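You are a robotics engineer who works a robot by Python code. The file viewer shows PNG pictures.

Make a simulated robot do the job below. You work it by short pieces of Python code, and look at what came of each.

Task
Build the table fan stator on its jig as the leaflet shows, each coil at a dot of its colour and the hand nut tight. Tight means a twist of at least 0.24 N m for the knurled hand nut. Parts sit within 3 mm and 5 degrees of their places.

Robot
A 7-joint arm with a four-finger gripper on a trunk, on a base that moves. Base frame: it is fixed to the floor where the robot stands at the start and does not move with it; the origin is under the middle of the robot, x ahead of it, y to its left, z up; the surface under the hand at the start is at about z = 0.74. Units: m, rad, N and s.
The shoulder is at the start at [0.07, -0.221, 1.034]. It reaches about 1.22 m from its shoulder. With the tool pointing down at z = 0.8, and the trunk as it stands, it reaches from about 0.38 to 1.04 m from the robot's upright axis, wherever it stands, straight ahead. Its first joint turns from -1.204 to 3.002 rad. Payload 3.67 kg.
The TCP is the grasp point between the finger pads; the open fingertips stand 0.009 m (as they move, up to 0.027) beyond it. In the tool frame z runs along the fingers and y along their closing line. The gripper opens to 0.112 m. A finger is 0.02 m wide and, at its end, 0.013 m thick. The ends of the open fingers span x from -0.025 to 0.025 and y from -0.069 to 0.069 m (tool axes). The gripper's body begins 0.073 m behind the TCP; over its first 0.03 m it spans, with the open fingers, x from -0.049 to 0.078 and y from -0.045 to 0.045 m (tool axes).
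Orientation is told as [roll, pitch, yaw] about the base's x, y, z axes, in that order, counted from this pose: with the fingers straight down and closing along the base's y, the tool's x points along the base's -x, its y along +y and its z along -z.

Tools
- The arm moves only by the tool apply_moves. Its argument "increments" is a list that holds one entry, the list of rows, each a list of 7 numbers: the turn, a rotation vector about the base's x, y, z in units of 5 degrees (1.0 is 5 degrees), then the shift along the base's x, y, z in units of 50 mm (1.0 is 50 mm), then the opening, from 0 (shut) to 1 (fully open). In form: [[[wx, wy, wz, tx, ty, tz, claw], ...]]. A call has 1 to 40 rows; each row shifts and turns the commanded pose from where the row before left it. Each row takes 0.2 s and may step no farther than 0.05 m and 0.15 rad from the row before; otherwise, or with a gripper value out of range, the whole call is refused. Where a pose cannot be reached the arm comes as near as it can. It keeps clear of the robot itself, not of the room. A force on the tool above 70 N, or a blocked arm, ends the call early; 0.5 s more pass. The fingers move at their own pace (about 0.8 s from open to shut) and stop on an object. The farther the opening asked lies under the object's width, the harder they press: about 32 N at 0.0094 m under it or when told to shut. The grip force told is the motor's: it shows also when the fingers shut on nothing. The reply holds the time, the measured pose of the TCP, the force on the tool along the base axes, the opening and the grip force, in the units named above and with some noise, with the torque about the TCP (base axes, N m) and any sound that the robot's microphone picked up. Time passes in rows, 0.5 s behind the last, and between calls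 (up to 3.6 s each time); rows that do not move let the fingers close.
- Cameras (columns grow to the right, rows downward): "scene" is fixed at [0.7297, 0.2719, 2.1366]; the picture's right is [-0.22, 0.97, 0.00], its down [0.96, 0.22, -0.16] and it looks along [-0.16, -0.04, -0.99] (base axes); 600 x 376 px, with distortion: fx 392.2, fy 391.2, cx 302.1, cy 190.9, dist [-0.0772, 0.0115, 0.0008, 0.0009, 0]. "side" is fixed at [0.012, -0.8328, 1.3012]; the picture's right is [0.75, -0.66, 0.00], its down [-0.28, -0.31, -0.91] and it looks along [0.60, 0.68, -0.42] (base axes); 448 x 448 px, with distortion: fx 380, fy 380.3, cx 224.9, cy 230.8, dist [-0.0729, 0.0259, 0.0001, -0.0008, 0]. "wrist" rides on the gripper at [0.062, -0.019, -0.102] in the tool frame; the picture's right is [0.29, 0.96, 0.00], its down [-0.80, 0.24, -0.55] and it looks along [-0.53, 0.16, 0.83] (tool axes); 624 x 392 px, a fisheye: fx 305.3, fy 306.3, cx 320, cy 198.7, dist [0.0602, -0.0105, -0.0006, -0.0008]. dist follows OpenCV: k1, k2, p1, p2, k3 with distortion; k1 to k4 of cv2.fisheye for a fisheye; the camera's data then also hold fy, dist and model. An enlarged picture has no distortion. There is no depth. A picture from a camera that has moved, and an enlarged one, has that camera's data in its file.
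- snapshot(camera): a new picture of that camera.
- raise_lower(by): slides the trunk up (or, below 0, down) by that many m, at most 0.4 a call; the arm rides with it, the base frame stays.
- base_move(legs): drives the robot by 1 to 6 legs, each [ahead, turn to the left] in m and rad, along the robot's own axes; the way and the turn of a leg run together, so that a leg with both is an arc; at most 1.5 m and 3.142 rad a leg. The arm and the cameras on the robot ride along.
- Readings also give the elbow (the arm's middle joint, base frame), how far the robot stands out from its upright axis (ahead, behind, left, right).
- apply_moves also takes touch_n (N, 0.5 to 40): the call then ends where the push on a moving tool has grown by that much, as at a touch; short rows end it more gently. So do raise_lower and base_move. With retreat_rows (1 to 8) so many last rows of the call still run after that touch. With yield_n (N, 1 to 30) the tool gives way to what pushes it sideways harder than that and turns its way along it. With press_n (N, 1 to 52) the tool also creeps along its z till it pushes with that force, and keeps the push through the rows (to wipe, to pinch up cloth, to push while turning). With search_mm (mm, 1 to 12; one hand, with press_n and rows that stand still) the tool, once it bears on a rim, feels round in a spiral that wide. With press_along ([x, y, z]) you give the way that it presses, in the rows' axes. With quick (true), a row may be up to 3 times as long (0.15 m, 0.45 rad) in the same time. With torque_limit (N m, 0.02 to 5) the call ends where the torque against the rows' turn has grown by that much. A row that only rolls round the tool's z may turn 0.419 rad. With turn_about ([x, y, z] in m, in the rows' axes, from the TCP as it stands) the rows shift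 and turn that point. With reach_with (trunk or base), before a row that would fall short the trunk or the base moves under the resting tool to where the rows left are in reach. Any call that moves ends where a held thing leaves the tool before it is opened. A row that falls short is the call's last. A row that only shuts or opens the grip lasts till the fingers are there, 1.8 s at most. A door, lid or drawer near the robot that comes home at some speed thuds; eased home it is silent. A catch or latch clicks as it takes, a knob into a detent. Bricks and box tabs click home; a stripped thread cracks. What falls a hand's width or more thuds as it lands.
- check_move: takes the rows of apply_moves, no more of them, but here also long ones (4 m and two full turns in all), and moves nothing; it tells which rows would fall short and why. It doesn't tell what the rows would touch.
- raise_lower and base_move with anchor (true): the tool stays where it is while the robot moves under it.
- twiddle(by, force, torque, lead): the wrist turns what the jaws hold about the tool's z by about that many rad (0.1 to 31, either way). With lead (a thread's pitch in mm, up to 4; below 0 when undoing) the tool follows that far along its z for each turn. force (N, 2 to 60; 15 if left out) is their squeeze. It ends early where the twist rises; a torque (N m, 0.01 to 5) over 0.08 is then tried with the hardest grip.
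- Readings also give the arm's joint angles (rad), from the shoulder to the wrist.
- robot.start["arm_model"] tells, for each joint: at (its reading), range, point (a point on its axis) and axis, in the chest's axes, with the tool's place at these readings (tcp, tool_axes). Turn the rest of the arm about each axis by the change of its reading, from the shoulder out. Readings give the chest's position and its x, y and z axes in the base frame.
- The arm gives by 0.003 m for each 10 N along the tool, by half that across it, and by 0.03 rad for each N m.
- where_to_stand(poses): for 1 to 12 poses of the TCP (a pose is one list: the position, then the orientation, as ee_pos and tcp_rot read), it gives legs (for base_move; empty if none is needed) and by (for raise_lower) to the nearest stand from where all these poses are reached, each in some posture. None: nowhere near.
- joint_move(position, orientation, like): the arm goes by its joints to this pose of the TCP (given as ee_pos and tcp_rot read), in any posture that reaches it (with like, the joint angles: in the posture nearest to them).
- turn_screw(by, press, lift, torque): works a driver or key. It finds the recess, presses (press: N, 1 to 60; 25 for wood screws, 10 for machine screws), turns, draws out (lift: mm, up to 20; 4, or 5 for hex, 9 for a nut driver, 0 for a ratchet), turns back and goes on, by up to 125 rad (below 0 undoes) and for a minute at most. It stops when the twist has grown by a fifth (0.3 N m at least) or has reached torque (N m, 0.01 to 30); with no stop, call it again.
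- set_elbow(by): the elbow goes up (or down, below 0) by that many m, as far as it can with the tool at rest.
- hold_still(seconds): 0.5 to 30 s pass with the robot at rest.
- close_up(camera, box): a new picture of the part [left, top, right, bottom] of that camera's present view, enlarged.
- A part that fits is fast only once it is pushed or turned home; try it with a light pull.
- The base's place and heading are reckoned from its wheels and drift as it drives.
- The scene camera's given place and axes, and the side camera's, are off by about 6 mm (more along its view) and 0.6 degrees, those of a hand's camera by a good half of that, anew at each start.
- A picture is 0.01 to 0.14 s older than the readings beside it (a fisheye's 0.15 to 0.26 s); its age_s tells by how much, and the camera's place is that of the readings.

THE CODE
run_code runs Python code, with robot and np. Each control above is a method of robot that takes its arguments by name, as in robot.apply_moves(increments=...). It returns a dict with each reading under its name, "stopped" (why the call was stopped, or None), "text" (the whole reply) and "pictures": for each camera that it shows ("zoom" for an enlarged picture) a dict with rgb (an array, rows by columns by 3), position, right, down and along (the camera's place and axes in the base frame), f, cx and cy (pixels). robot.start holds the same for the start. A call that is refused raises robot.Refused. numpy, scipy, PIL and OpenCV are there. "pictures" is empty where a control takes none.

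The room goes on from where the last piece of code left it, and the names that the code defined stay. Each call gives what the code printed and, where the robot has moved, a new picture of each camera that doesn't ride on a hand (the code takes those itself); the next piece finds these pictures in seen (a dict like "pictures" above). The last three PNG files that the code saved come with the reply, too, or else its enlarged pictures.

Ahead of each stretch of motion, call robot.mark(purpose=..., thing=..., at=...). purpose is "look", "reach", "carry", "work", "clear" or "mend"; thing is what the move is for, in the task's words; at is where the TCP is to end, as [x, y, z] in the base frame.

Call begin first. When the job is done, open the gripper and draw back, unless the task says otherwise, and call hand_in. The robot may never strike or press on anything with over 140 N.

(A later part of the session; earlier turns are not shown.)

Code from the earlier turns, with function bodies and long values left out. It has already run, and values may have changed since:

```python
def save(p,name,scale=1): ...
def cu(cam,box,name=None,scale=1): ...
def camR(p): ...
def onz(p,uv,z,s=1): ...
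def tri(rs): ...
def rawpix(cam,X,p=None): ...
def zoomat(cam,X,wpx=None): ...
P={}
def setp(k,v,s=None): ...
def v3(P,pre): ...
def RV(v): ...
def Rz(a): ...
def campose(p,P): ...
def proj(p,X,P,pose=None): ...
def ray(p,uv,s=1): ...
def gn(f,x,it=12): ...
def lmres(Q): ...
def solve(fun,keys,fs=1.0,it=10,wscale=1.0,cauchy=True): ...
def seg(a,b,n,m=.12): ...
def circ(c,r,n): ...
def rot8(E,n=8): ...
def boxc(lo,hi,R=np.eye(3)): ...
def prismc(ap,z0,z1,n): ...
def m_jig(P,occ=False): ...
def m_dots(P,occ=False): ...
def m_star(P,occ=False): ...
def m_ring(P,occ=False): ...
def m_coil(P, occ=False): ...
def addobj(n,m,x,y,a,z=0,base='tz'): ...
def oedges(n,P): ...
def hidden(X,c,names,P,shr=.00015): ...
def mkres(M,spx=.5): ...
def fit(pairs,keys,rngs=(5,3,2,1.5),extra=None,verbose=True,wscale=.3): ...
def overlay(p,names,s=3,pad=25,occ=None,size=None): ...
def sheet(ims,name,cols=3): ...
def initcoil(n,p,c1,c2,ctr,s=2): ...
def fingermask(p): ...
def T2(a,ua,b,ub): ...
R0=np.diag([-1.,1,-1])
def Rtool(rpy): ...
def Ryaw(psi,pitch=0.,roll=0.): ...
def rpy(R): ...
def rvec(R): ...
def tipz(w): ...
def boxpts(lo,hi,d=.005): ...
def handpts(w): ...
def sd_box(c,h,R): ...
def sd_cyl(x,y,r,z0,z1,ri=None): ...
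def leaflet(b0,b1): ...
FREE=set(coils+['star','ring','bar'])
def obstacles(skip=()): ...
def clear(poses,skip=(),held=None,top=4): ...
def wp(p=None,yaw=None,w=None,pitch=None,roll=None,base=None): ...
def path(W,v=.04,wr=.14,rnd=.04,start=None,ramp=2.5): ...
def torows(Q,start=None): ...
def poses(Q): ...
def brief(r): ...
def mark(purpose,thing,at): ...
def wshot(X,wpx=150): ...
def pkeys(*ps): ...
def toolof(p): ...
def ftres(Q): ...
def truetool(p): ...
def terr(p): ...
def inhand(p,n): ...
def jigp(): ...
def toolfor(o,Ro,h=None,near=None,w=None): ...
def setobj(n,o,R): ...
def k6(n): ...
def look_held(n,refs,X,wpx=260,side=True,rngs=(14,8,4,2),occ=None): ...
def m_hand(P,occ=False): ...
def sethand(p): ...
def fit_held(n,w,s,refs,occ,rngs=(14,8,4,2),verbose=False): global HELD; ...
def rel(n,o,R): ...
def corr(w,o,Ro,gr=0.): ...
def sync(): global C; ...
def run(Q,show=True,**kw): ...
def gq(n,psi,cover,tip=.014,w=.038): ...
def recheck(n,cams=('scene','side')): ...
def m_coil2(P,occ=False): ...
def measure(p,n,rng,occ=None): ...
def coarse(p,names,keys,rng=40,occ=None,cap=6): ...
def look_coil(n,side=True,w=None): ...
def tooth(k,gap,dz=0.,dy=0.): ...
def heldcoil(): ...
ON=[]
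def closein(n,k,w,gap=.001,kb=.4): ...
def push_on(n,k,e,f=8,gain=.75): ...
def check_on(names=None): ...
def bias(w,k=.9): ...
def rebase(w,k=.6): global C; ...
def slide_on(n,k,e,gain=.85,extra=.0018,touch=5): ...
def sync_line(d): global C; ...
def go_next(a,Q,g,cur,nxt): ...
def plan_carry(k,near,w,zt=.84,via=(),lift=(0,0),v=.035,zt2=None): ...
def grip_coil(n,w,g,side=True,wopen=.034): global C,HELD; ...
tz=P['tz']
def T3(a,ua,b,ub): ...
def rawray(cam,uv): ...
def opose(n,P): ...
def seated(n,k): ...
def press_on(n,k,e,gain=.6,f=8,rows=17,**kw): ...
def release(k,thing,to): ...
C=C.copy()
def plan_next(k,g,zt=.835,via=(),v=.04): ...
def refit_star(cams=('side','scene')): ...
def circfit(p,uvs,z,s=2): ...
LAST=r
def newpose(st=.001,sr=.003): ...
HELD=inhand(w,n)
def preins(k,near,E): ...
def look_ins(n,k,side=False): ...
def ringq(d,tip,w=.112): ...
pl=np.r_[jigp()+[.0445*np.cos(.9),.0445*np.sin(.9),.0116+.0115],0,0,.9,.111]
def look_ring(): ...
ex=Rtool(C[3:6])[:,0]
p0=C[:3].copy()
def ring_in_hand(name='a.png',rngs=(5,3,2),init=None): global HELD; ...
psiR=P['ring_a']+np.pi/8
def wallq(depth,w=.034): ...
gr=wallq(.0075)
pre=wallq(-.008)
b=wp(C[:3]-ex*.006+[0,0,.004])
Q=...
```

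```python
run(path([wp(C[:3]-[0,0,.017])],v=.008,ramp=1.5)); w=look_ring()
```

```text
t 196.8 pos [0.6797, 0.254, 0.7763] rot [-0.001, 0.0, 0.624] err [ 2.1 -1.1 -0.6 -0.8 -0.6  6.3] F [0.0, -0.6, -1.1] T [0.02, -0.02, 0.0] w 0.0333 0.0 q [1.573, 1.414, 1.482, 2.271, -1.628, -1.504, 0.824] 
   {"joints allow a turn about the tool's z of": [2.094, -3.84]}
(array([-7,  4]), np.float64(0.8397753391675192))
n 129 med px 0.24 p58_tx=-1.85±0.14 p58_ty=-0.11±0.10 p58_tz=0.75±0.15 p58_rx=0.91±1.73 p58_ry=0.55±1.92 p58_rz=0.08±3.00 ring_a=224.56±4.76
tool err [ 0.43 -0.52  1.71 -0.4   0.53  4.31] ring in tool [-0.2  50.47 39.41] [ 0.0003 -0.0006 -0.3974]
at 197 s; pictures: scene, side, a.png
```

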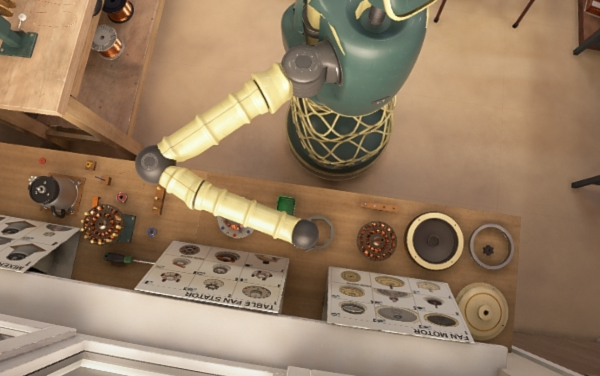

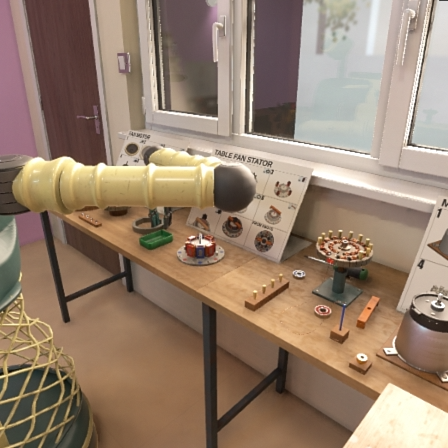

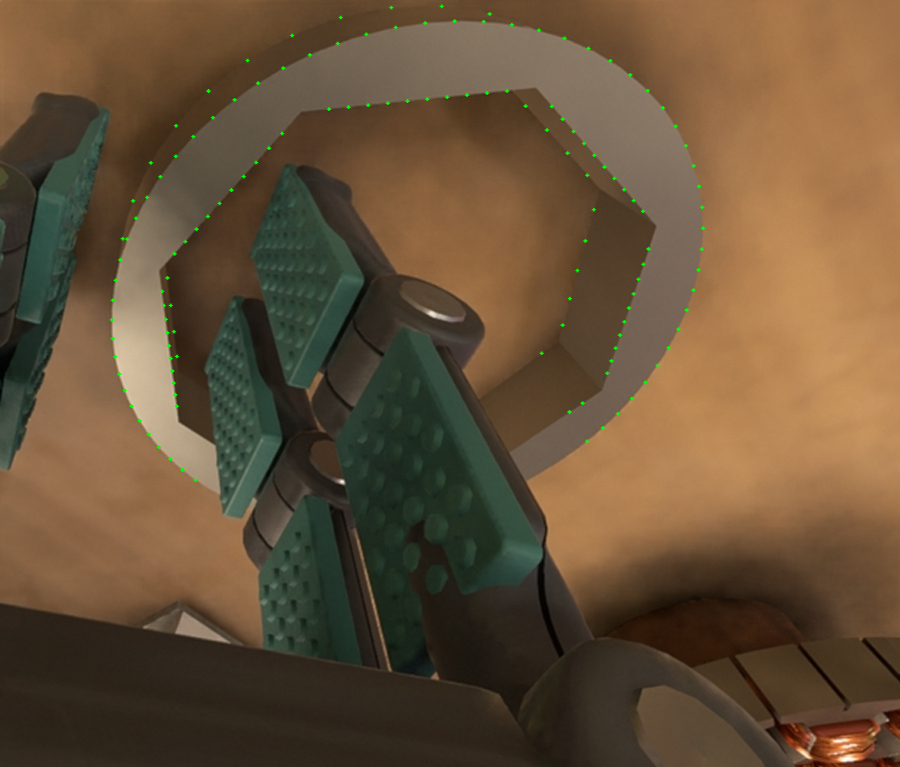

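```python
def ring_in_hand(name='a.png',rngs=(5,3,2),init=None):
    global HELD
    newpose(); t=np.array(LAST['ee_pos']); R=Rtool(LAST['tcp_rot']); w=wshot(t+R@[.01,.035,.02],300); sethand(w); occ=['ring','hand']
    t,R=truetool(w); setobj('ring',t+R@init[0],R@init[1])
    coarse(w,['ring'],['ring_x','ring_y'],15,occ)
    fit([(w,'ring',occ)],k6('ring'),rngs=rngs,verbose=False)
    HELD=inhand(w,'ring'); print('ring in tool',(HELD[0]*1e3).round(2),(rvec(R0@HELD[1]@Rz(np.pi/8))*1e3).round(1))
    sheet([overlay(w,['ring'],size=700,pad=100,occ=occ)],name); return w
HELD=inhand(w,'ring')
run(np.array([wp(w=.004)])); w=ring_in_hand('b.png',init=HELD)
if .014<LAST['grip_width']<.021:
    mark('carry','outer ring',toolfor(jigp()+[0,0,.029],Rz(P['star_a'])))
    run(path([wp(C[:3]+[0,0,.010])],v=.005,ramp=1.5)); w=ring_in_hand(init=HELD,rngs=(10,6,3,2))
    save(zoomat('side',[P['ring_x'],P['ring_y'],.755]),'c.png',2)
```

```text
t 197.6 pos [0.6794, 0.2561, 0.7768] rot [0.0, 0.001, 0.614] err [ 1.8  1.  -0.1 -0.6  0.8 -3.7] F [0.6, 0.7, 1.0] T [-0.06, 0.04, -0.01] w 0.0172 31.7 q [1.573, 1.412, 1.482, 2.271, -1.628, -1.503, 0.833] 
   {'mean force': [-0.21, 0.6, -0.08], "joints allow a turn about the tool's z of": [2.094, -3.84]}
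ring in tool [ 0.27 49.33 37.29] [-1.5 -0.4 -6.5]
t 198.7 pos [0.6782, 0.2552, 0.7866] rot [-0.006, 0.0, 0.614] err [ 0.6  0.1 -0.3 -4.9 -3.5 -3.7] F [-0.5, 0.5, -5.2] T [-0.22, -0.17, -0.02] w 0.0172 32.2 q [1.59, 1.414, 1.487, 2.278, -1.616, -1.525, 0.838] 
   {"joints allow a turn about the tool's z of": [2.094, -3.84]}
ring in tool [ 0.27 49.33 37.4 ] [-3.  -0.2 -6.1]
at 199 s; pictures: scene, side, b.png, a.png, c.png
```

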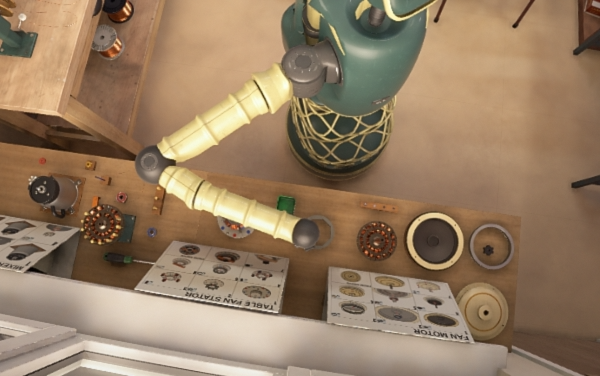

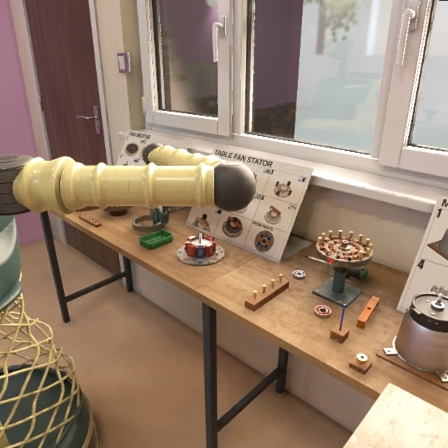

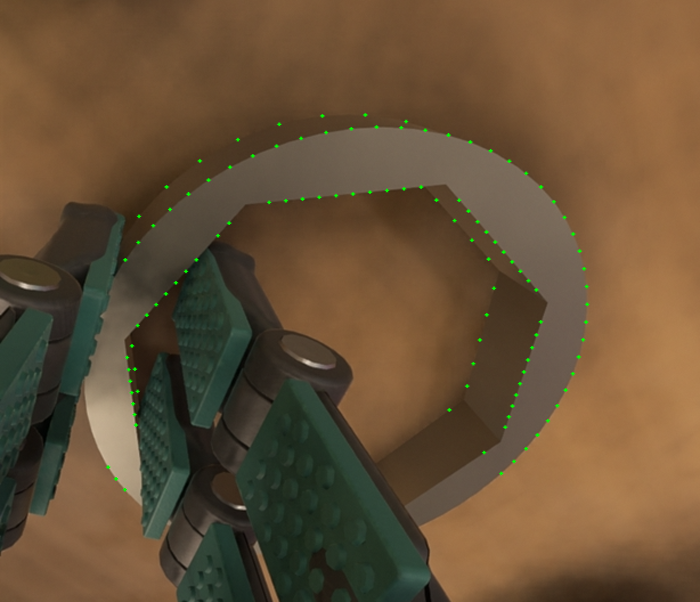

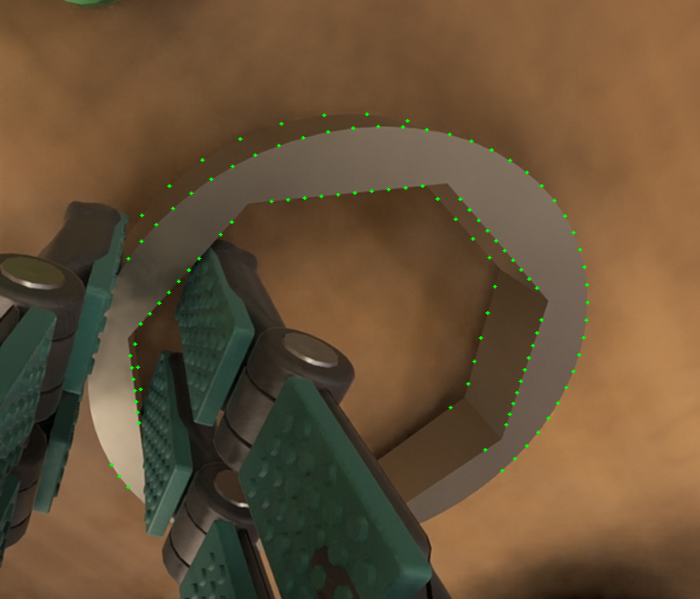

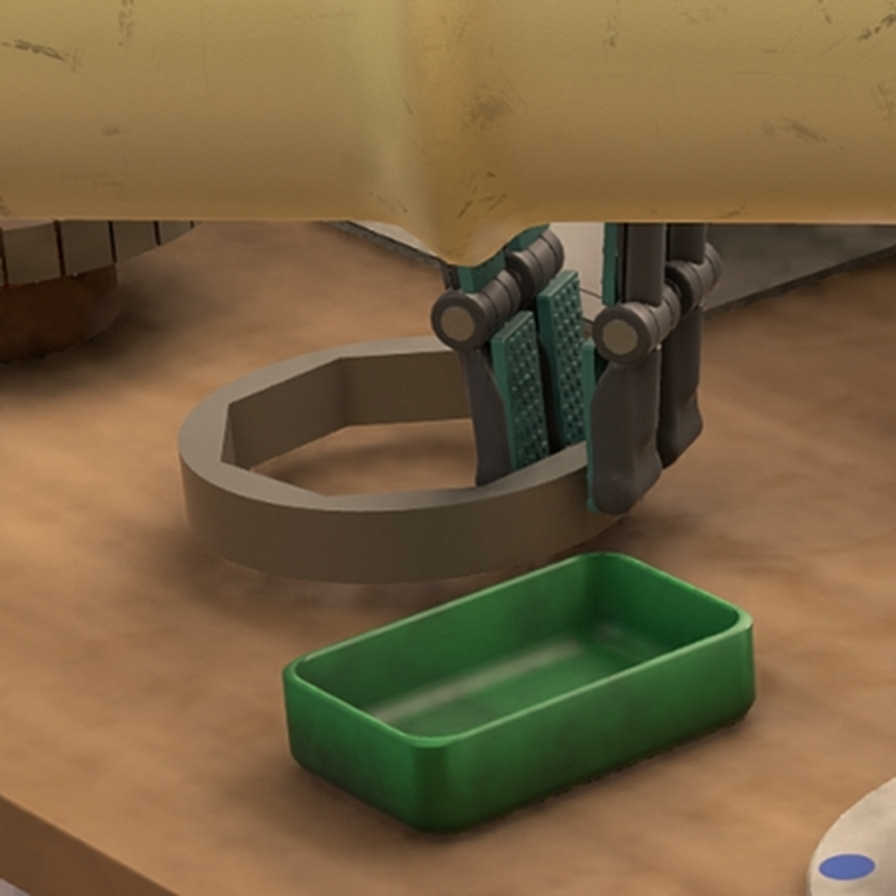

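```python
refit_star(('side',))
def ringgoal(h): return opose('star',P)[0]*[1,1,0]+[0,0,jigp()[2]+h],Rz(P['star_a'])
e0=np.r_[np.array([.0005,0,0]),rvec(Rtool(LAST['tcp_rot'])@Rtool(C[3:6]).T)]
def adj(q,e,gt=1.,gr=1.):
    a=rpy(RV(-e[3:]*gr)@Rtool(q[3:6])); a[2]+=2*np.pi*np.round((C[5]-a[2])/(2*np.pi)); return np.r_[q[:3]-e[:3]*gt,a,q[6]]
q=adj(toolfor(*ringgoal(.0465)),e0*[1,1,1,1,1,0])
Q=path([wp([C[0],C[1]-.01,.868]),wp([q[0],q[1],.868],base=q),q],v=.025,rnd=.03,ramp=3); Q=np.vstack([Q,q])
hp=np.vstack([circ([0,0,z],r,64)[:,:3] for z in (0,.02) for r in (.048,.059)])@HELD[1].T+HELD[0]
c=clear(poses([wp(w=.0172,base=x) for x in Q]),skip=['ring','table'],held=hp); print(len(Q),c)
def look_ringins():
    global HELD
    newpose(.001,.002); t=np.array(LAST['ee_pos']); R=Rtool(LAST['tcp_rot']); w=wshot(t+R@[.015,.04,.03],290); sethand(w)
    t,R=truetool(w); setobj('ring',t+R@HELD[0],R@HELD[1]); occ=['jig','star','ring','hand']+ON
    print(coarse(w,['jig','star']+ON,pkeys(w)[:2],20,occ))
    t,R=truetool(w); setobj('ring',t+R@HELD[0],R@HELD[1]); sethand(w)
    fit([(w,m,occ) for m in ['jig','star']+ON],pkeys(w),rngs=(5,3,2),verbose=False)
    t,R=truetool(w); setobj('ring',t+R@HELD[0],R@HELD[1]); sethand(w)
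    s=zoomat('side',jigp()+[0,0,.03]); sc=zoomat('scene',jigp()+[0,0,.03])
    fit([(w,'ring',occ)],k6('ring'),rngs=(5,3),verbose=False)
    fit([(w,m,occ) for m in ['jig','star','ring']+ON],pkeys(w)+k6('ring'),rngs=(2,1.5))
    HELD=inhand(w,'ring'); print('tool err',(terr(w)*1e3).round(2),'ring in tool',(HELD[0]*1e3).round(2),(rvec(R0@HELD[1]@Rz(np.pi/8))*1e3).round(1))
    e=rel('ring',*ringgoal(0)); print('ring on jig',(e*1e3).round(2))
    sheet([overlay(x,['jig','star','ring']+ON,size=650,occ=occ) for x in (w,s,sc)],'a.png'); return w,e
if c[0][1]>3:
    run(Q); FREE.discard('ring'); w,e=look_ringins()
```

```text
n 344 med px 0.26 star_x=660.87±0.11 star_y=7.01±0.13 star_a=103.55±1.53 on_dz=-0.44±0.11 R4_dr=-0.17±0.12 R2_dr=0.06±0.20 R3_dr=0.21±0.21 R1_dr=-0.25±0.11 B2_dr=-0.13±0.10 B3_dr=-0.13±0.24 B1_dr=-0.08±0.10 B4_dr=-0.21±0.33
20 [('core', np.float64(5.5), 18), ('stud', np.float64(18.1), 13), ('tray', np.float64(26.0), 0), ('plate', np.float64(46.4), 18)]
t 203.5 pos [0.6841, -0.0339, 0.8325] rot [0.006, -0.001, 0.503] err [-0.3  2.3  1.1 -1.7 -3.1  0.7] F [0.3, -0.3, -6.3] T [-0.22, -0.11, 0.02] w 0.0172 31.7 q [1.651, 1.977, 1.566, 2.227, -1.552, -1.644, 0.335] 
   {"joints allow a turn about the tool's z of": [2.618, -3.316]}
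(array([-3,  5]), np.float64(0.9833625063444129))
n 294 med px 0.22 p61_tx=-1.54±0.10 p61_ty=-0.26±0.13 p61_tz=-1.12±0.18 p61_rx=-0.14±1.41 p61_ry=1.04±1.37 p61_rz=0.08±1.01 ring_x=659.09±0.07 ring_y=8.50±0.12 ring_z=55.92±0.21 ring_a=104.67±3.89 ring_rx=-2.26±2.47 ring_ry=-0.39±3.35
tool err [-1.22  1.45  1.18 -2.08 -0.88  0.69] ring in tool [ 0.23 49.25 37.73] [-9.  -0.6 -5.7]
ring on jig [-1.61  1.66 47.53 -2.26 -0.39  1.12]
at 204 s; pictures: scene, side, b.png, a.png
```

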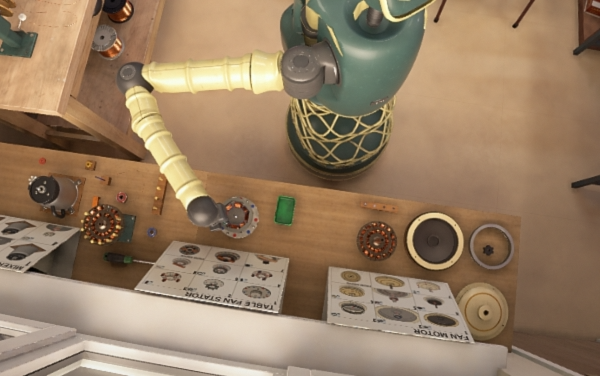

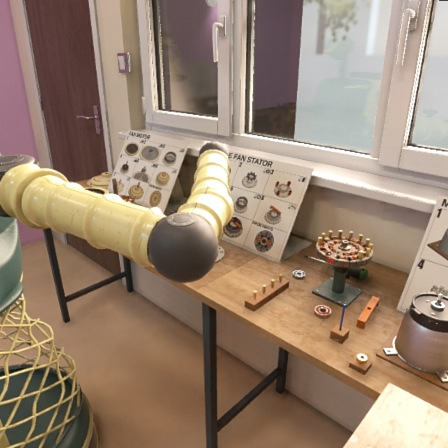

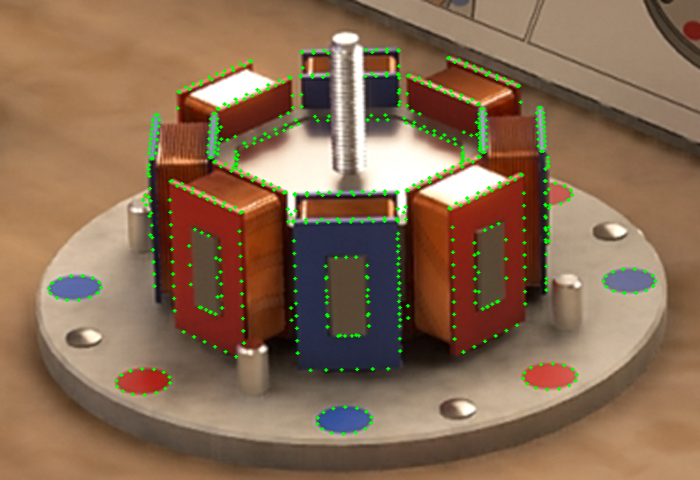

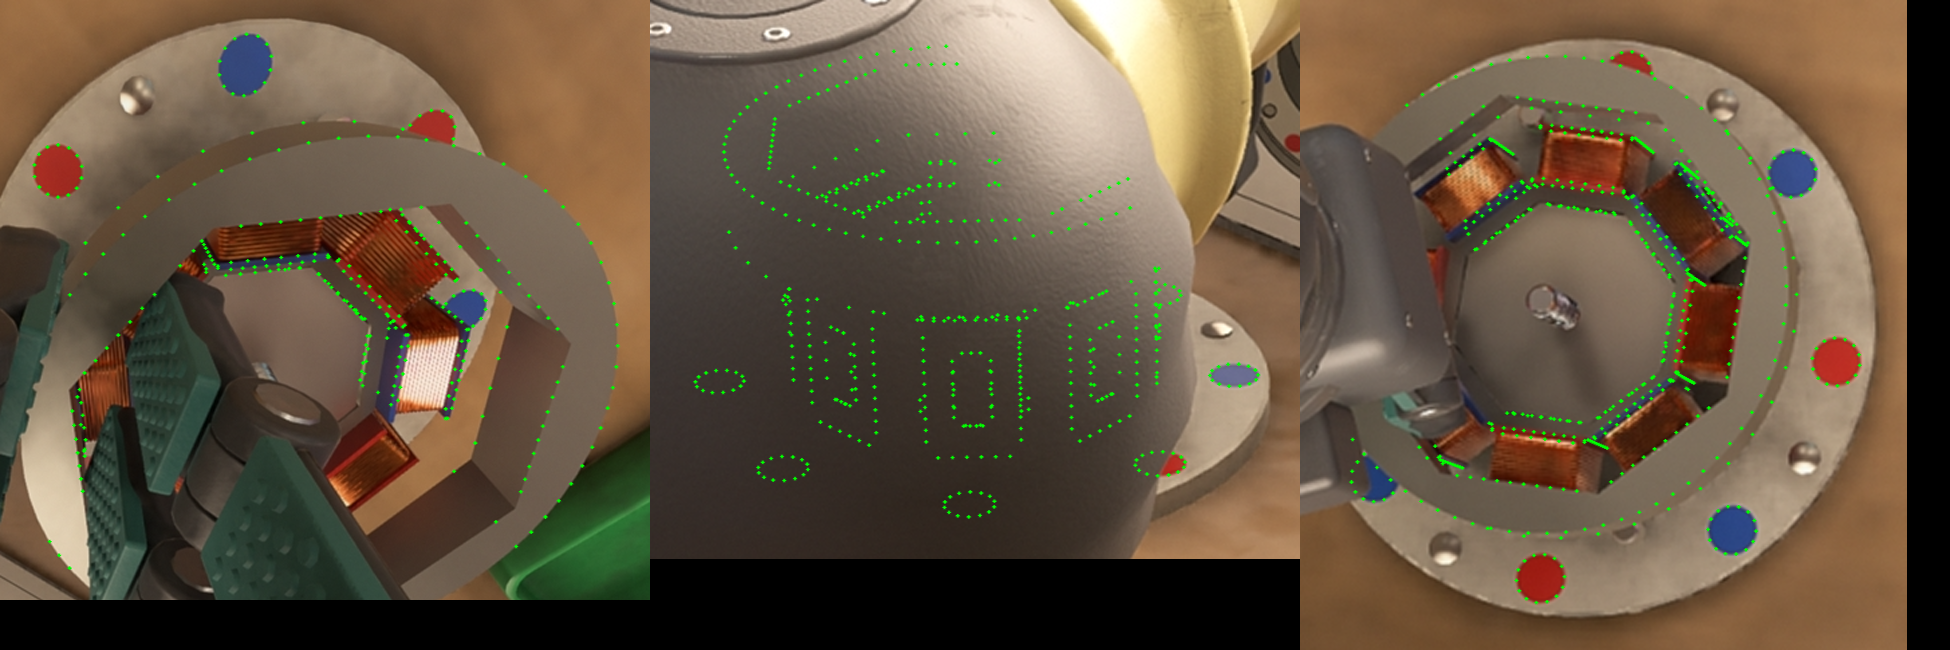

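```python
def ring_step(e,h,gain=.85,n=2,**kw):
    R=Rz(P['star_a']); d=-R@[e[0],e[1],0]*gain; dz=h-e[2]
    Q=np.array([wp(C[:3]+d+[0,0,dz*min(1,(i+1)/n)]) for i in range(n+1)])
    r=run(Q,**kw)
    if r['stopped']: sync_line(np.array([0,0,1.]))
    return look_ringins()
w,e=ring_step(e,.0432)
if np.hypot(*e[:2])<.0009: w,e=ring_step(e,.0345,gain=.5,n=4,touch_n=4)
```

```text
t 204.4 pos [0.6861, -0.0354, 0.8274] rot [0.01, 0.001, 0.501] err [ 0.2  2.1  0.4  0.8  0.6 -1.3] F [0.0, -0.2, -4.9] T [-0.26, -0.17, 0.01] w 0.0172 32.0 q [1.648, 1.977, 1.552, 2.213, -1.557, -1.628, 0.323] 
   {"joints allow a turn about the tool's z of": [2.618, -3.316]}
(array([-3,  3]), np.float64(0.9739739559526364))
n 309 med px 0.25 p62_tx=-0.69±0.09 p62_ty=-0.40±0.11 p62_tz=0.40±0.16 p62_rx=-1.11±1.35 p62_ry=-0.16±1.35 p62_rz=1.43±0.96 ring_x=661.52±0.07 ring_y=8.53±0.11 ring_z=50.81±0.19 ring_a=103.84±3.91 ring_rx=-1.49±2.45 ring_ry=0.51±3.36
tool err [-0.23  2.72  0.3  -0.95  0.98  0.51] ring in tool [ 0.24 49.24 37.72] [-9.8 -1.1 -6.3]
ring on jig [ 0.81  1.45 42.43 -1.49  0.51  0.29]
at 204 s; pictures: scene, side, a.png
```

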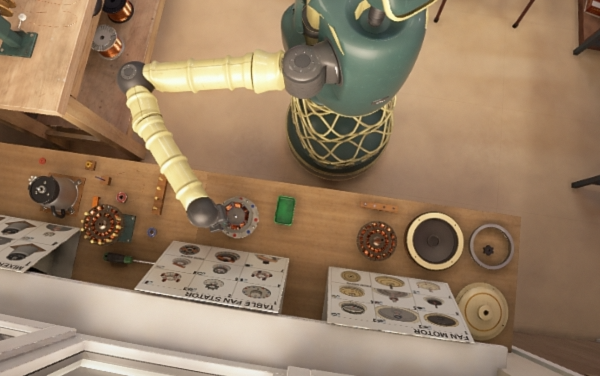

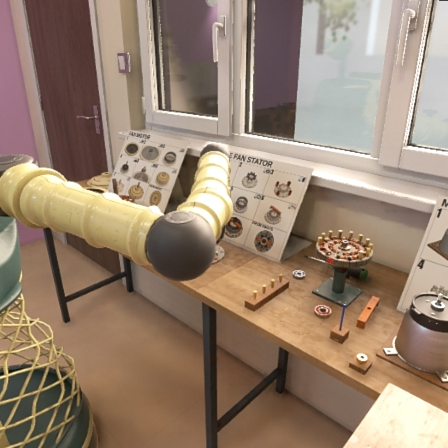

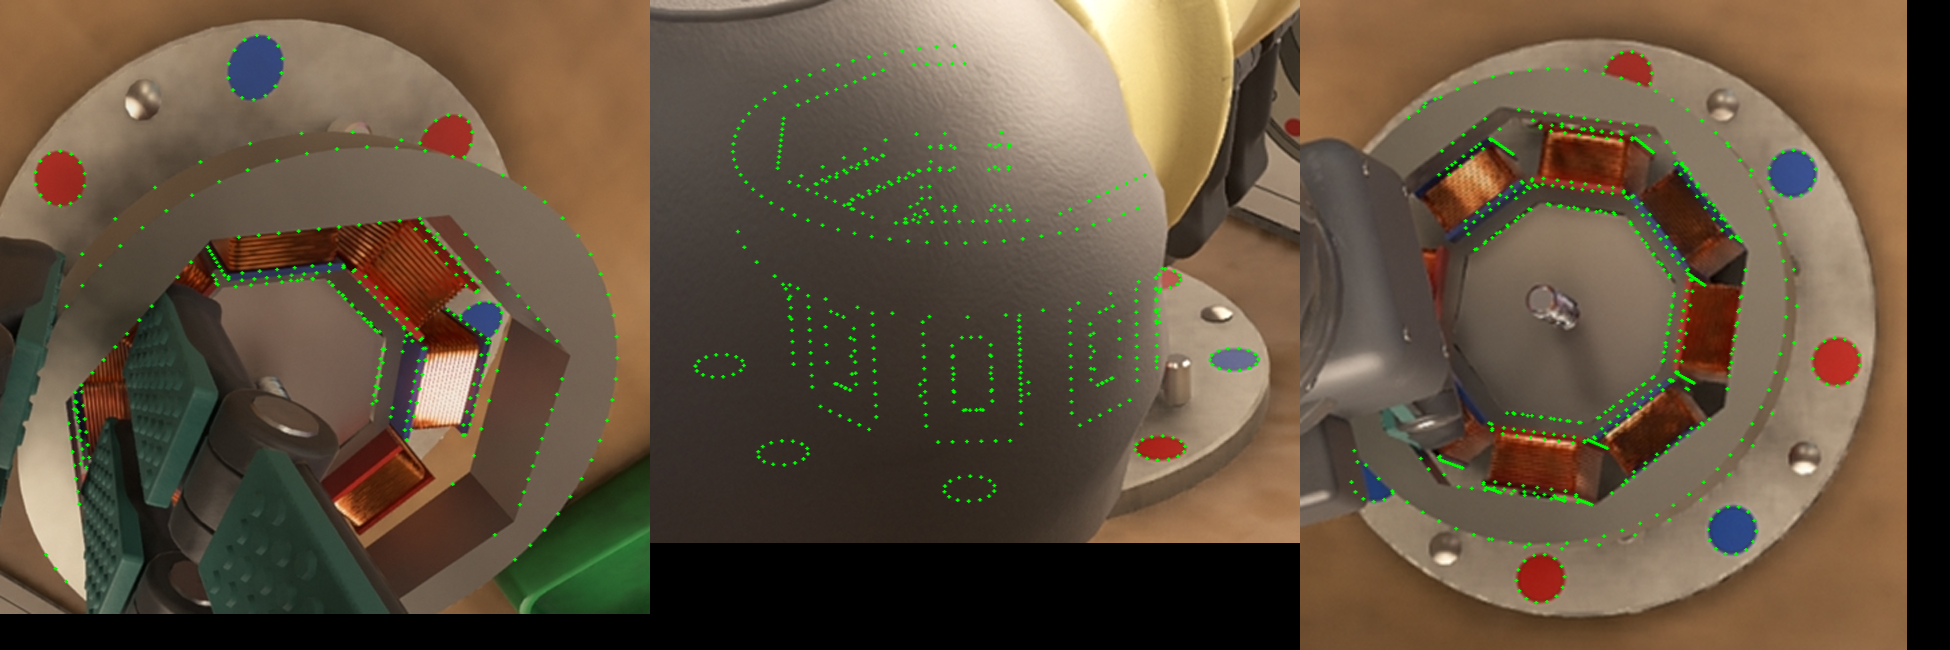

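```python
w,e=ring_step(e*[.7,1,1,1,1,1],.0418,gain=.9,n=1)
if np.hypot(*e[:2])<.0009: w,e=ring_step(e,.0345,gain=.5,n=4,touch_n=4)
```

```text
t 204.9 pos [0.6837, -0.0374, 0.826] rot [0.011, 0.0, 0.504] err [-1.9  1.4 -0.4  2.2  0.2  1.7] F [0.0, 0.4, -6.5] T [-0.25, -0.14, -0.01] w 0.0172 31.9 q [1.648, 1.981, 1.553, 2.218, -1.559, -1.63, 0.323] 
   {"joints allow a turn about the tool's z of": [2.618, -3.316]}
(array([-4, -3]), np.float64(0.9634422839101182))
n 311 med px 0.23 p63_tx=-0.22±0.09 p63_ty=1.40±0.11 p63_tz=0.94±0.16 p63_rx=-1.06±1.36 p63_ry=0.39±1.32 p63_rz=0.43±0.96 ring_x=661.71±0.07 ring_y=7.15±0.11 ring_z=50.71±0.19 ring_a=104.29±3.98 ring_rx=-0.57±2.46 ring_ry=-0.12±3.41
tool err [0.36 2.65 0.73 0.14 1.25 1.3 ] ring in tool [ 0.22 49.24 37.68] [-10.3  -1.8  -6.6]
ring on jig [ 0.85  0.05 42.32 -0.57 -0.12  0.75]
t 206.8 pos [0.685, -0.0376, 0.8181] rot [0.013, 0.0, 0.504] err [-0.1  1.3 -0.5  3.9  1.2  1.7] F [-1.0, 2.0, -5.0] T [-0.16, -0.1, 0.02] w 0.0172 31.8 q [1.644, 1.984, 1.536, 2.215, -1.567, -1.611, 0.316] 
   {"joints allow a turn about the tool's z of": [2.618, -3.316]}
(array([-3,  1]), np.float64(0.9633015362488362))
n 298 med px 0.27 p64_tx=-0.81±0.09 p64_ty=-0.28±0.10 p64_tz=0.20±0.15 p64_rx=-1.26±1.39 p64_ry=0.76±1.40 p64_rz=0.52±1.02 ring_x=660.65±0.06 ring_y=5.54±0.11 ring_z=41.81±0.19 ring_a=103.45±4.09 ring_rx=-1.48±2.54 ring_ry=-1.73±3.50
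tool err [-0.34  1.06 -0.31  0.41  0.32  0.7 ] ring in tool [ 0.22 49.27 37.7 ] [-11.5  -2.   -6.9]
ring on jig [-0.37 -1.44 33.43 -1.48 -1.73 -0.1 ]
at 207 s; pictures: scene, side, a.png
```

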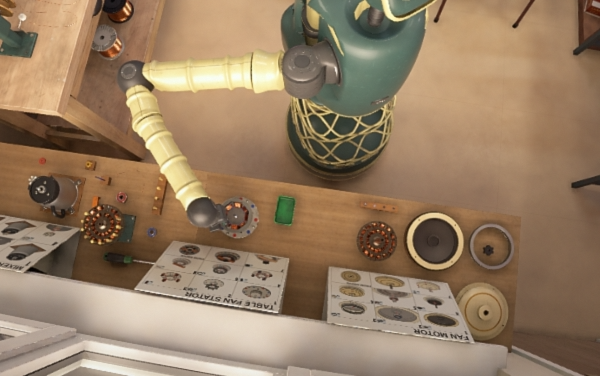

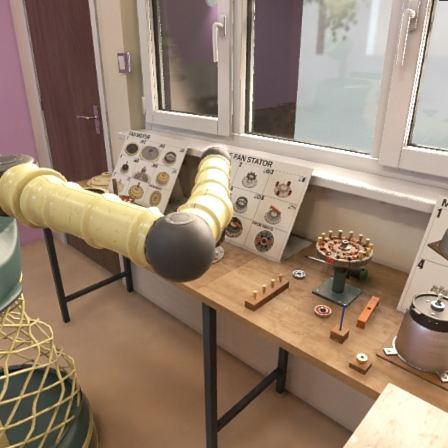

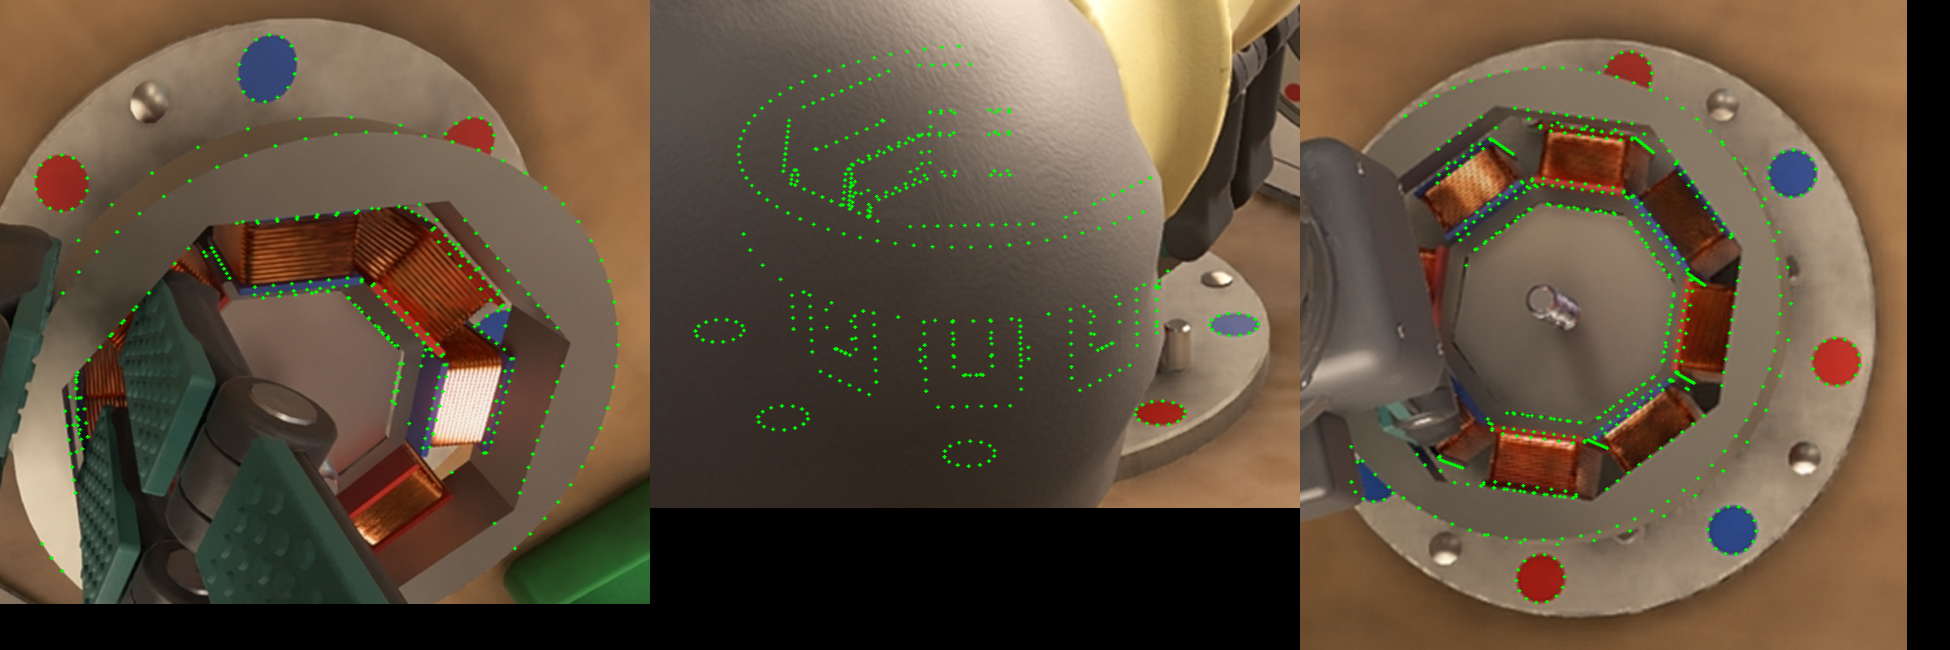

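```python
R=Rz(P['star_a']); d=-R@[e[0]*.6,e[1]*.9,0]
Q=np.array([wp(C[:3]+d-[0,0,z]) for z in (0,.0004,.0012,.002,.0028,.0036,.0042,.0042)])
r=run(Q,touch_n=4)
if r['stopped']: sync_line(np.array([0,0,1.]))
w,e=look_ringins()
```

```text
t 208.8 pos [0.687, -0.0372, 0.8151] rot [0.011, 0.0, 0.504] err [1.8 0.4 0.7 2.2 0.2 1.7] F [0.1, 0.0, -4.4] T [-0.22, -0.14, -0.02] w 0.0172 32.0 q [1.642, 1.981, 1.531, 2.213, -1.573, -1.606, 0.319] STOP:stopped in row 7: the force on the tool changed by as much as was asked; the commanded pose now lies on the row's line, as far along as the tool got
   {"joints allow a turn about the tool's z of": [2.618, -3.316], 'stopped in row 7': "the force on the tool changed by as much as was asked; the commanded pose now lies on the row's line, as far along as the tool got"}
(array([-2,  1]), np.float64(0.9586333527789495))
n 288 med px 0.26 p65_tx=-0.67±0.09 p65_ty=-0.19±0.10 p65_tz=0.49±0.15 p65_rx=-1.27±1.38 p65_ry=0.15±1.41 p65_rz=0.04±1.03 ring_x=661.69±0.07 ring_y=6.62±0.11 ring_z=39.23±0.19 ring_a=102.70±4.10 ring_rx=-1.46±2.53 ring_ry=-3.03±3.62
tool err [ 0.56  0.9   0.62 -0.3  -0.17  0.8 ] ring in tool [ 0.2  49.22 37.69] [-11.2  -3.1  -7.7]
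ring on jig [ 0.77 -0.46 30.84 -1.46 -3.03 -0.85]
at 209 s; pictures: scene, side, a.png
```

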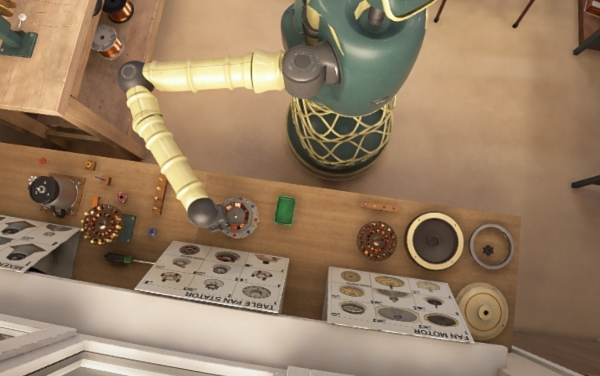

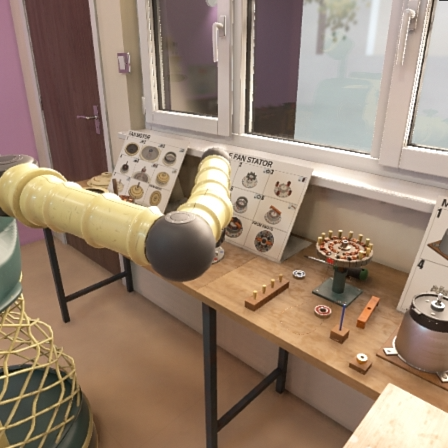

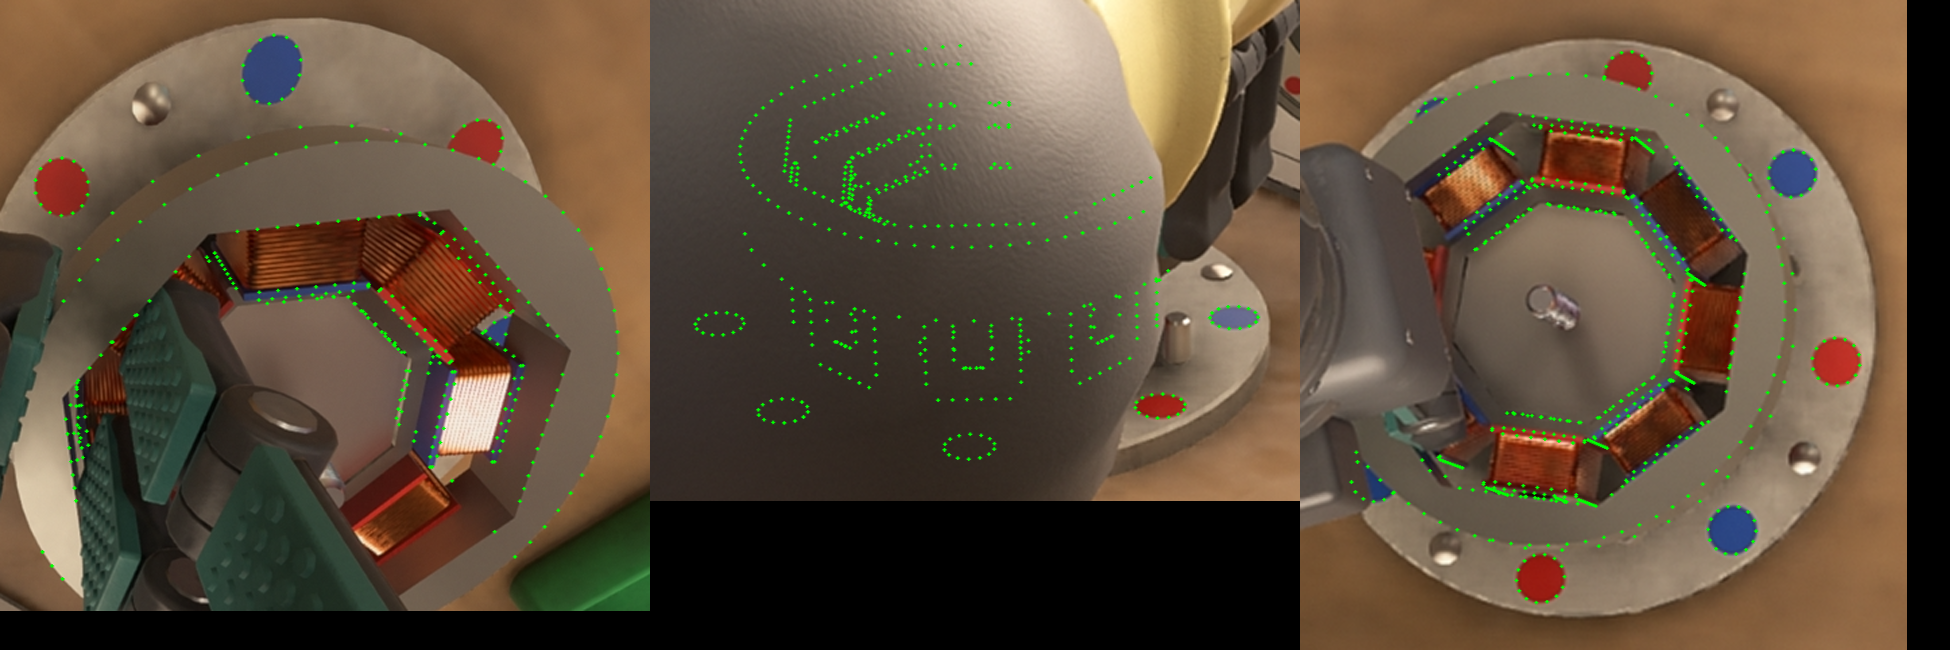

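```python
d=-R@[e[0],e[1],0]*.7
mark('work','outer ring',C[:3]+d-[0,0,.002])
r=run(np.array([wp(C[:3]+d)]*7),press_n=4); sync_line(np.array([0,0,1.]))
w,e=look_ringins()
```

```text
t 210.3 pos [0.6857, -0.0356, 0.8163] rot [0.01, 0.0, 0.504] err [ 1.1  1.7  1.2  1.3 -0.3  1.7] F [1.9, -1.4, -2.0] T [-0.23, -0.11, 0.02] w 0.0172 31.8 q [1.642, 1.981, 1.531, 2.217, -1.573, -1.606, 0.321] 
   {'mean force': [1.37, -1.41, -1.13], "joints allow a turn about the tool's z of": [2.618, -3.316]}
(array([-1, -1]), np.float64(0.9703590145448652))
n 294 med px 0.24 p66_tx=0.17±0.09 p66_ty=0.41±0.09 p66_tz=0.69±0.14 p66_rx=-0.88±1.37 p66_ry=-0.05±1.43 p66_rz=0.36±0.99 ring_x=661.15±0.07 ring_y=7.20±0.11 ring_z=39.21±0.19 ring_a=102.89±4.25 ring_rx=-2.17±2.54 ring_ry=-2.15±3.57
tool err [ 0.63  1.23 -0.55 -0.82  0.17  0.97] ring in tool [ 0.21 49.23 37.73] [-11.2  -2.6  -7.7]
ring on jig [ 0.3   0.17 30.82 -2.17 -2.15 -0.66]
at 210 s; pictures: scene, side, a.png
```

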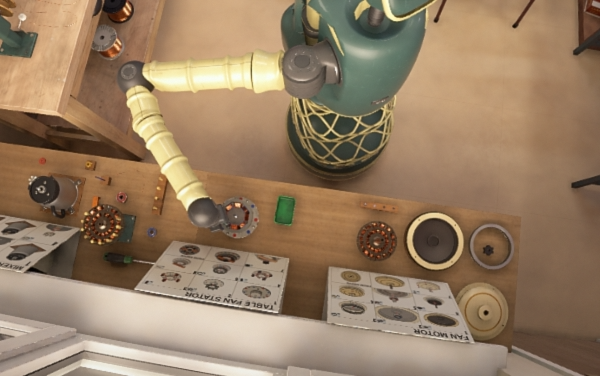

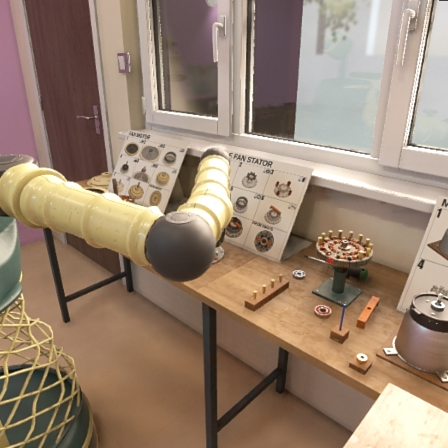

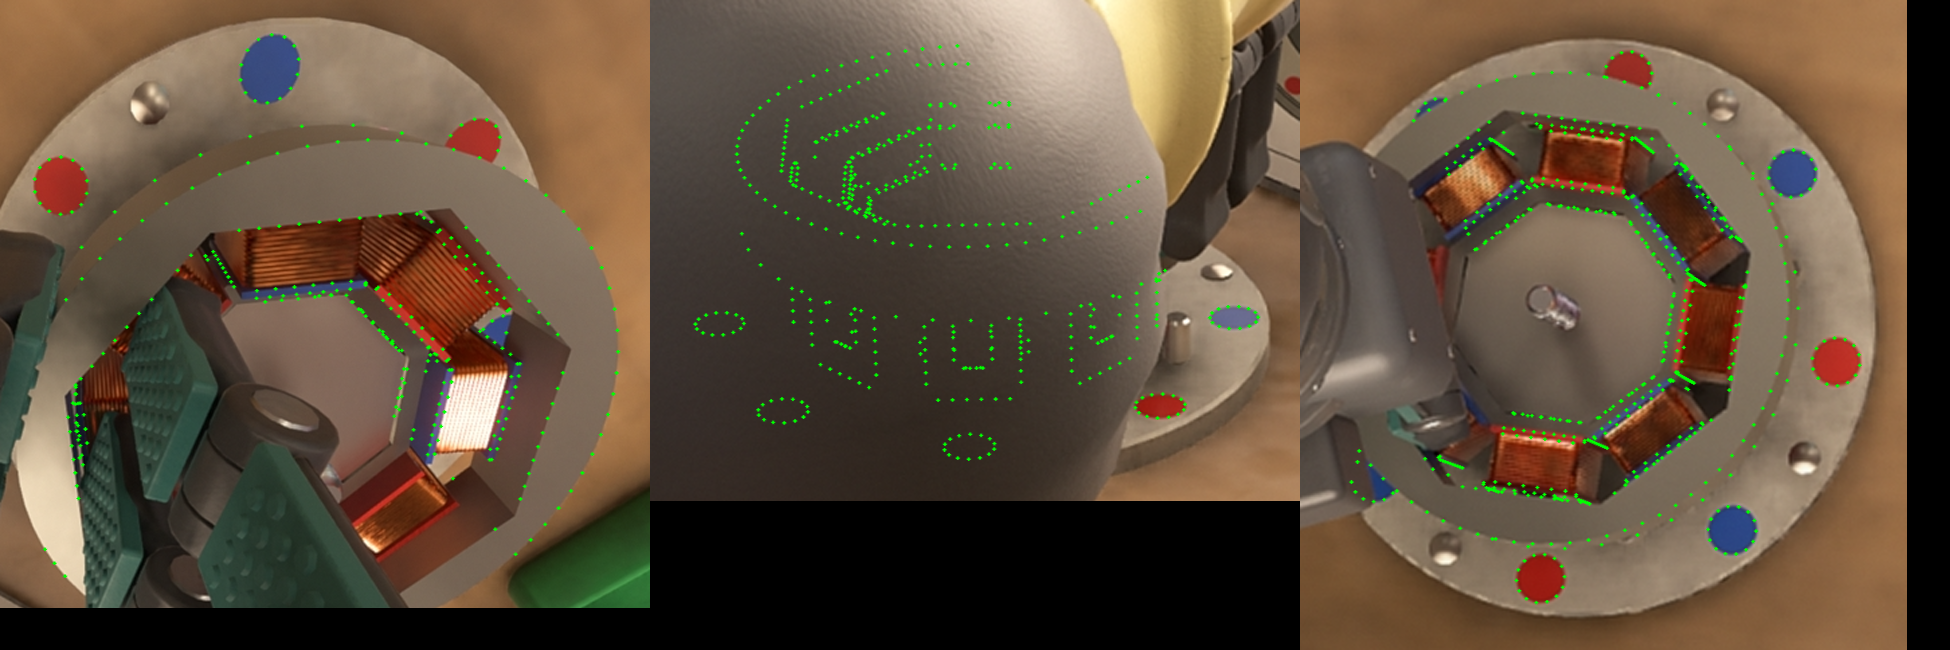

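```python
run(np.array([wp(w=.026)]))
def ring_free(init=None):
    newpose(.001,.002); t=np.array(LAST['ee_pos']); R=Rtool(LAST['tcp_rot']); w=wshot(jigp()+[0,0,.02],290); sethand(w)
    sc=zoomat('scene',jigp()+[0,0,.03]); s=zoomat('side',jigp()+[0,0,.03])
    if init is not None: setobj('ring',*ringgoal(init))
    occ=['jig','star','ring','hand']+ON
    fit([(w,m,occ) for m in ['jig','star']+ON],pkeys(w),rngs=(6,3,2),verbose=False); sethand(w)
    sheet([overlay(x,['jig','ring'],size=800,occ=occ) for x in (w,sc)],'a.png'); return w,sc,s
w,sc,s=ring_free(.0116)
```

```text
t 211.5 pos [0.6856, -0.0356, 0.8165] rot [0.011, 0.0, 0.504] err [1.  1.7 0.2 2.2 0.2 1.7] F [-0.7, 1.4, 1.1] T [0.06, 0.01, 0.02] w 0.0258 0.0 q [1.642, 1.981, 1.529, 2.211, -1.571, -1.604, 0.316] 
   {'mean force': [0.01, -0.33, -0.49], "joints allow a turn about the tool's z of": [2.618, -3.316]}
at 211 s; pictures: scene, side, a.png
```

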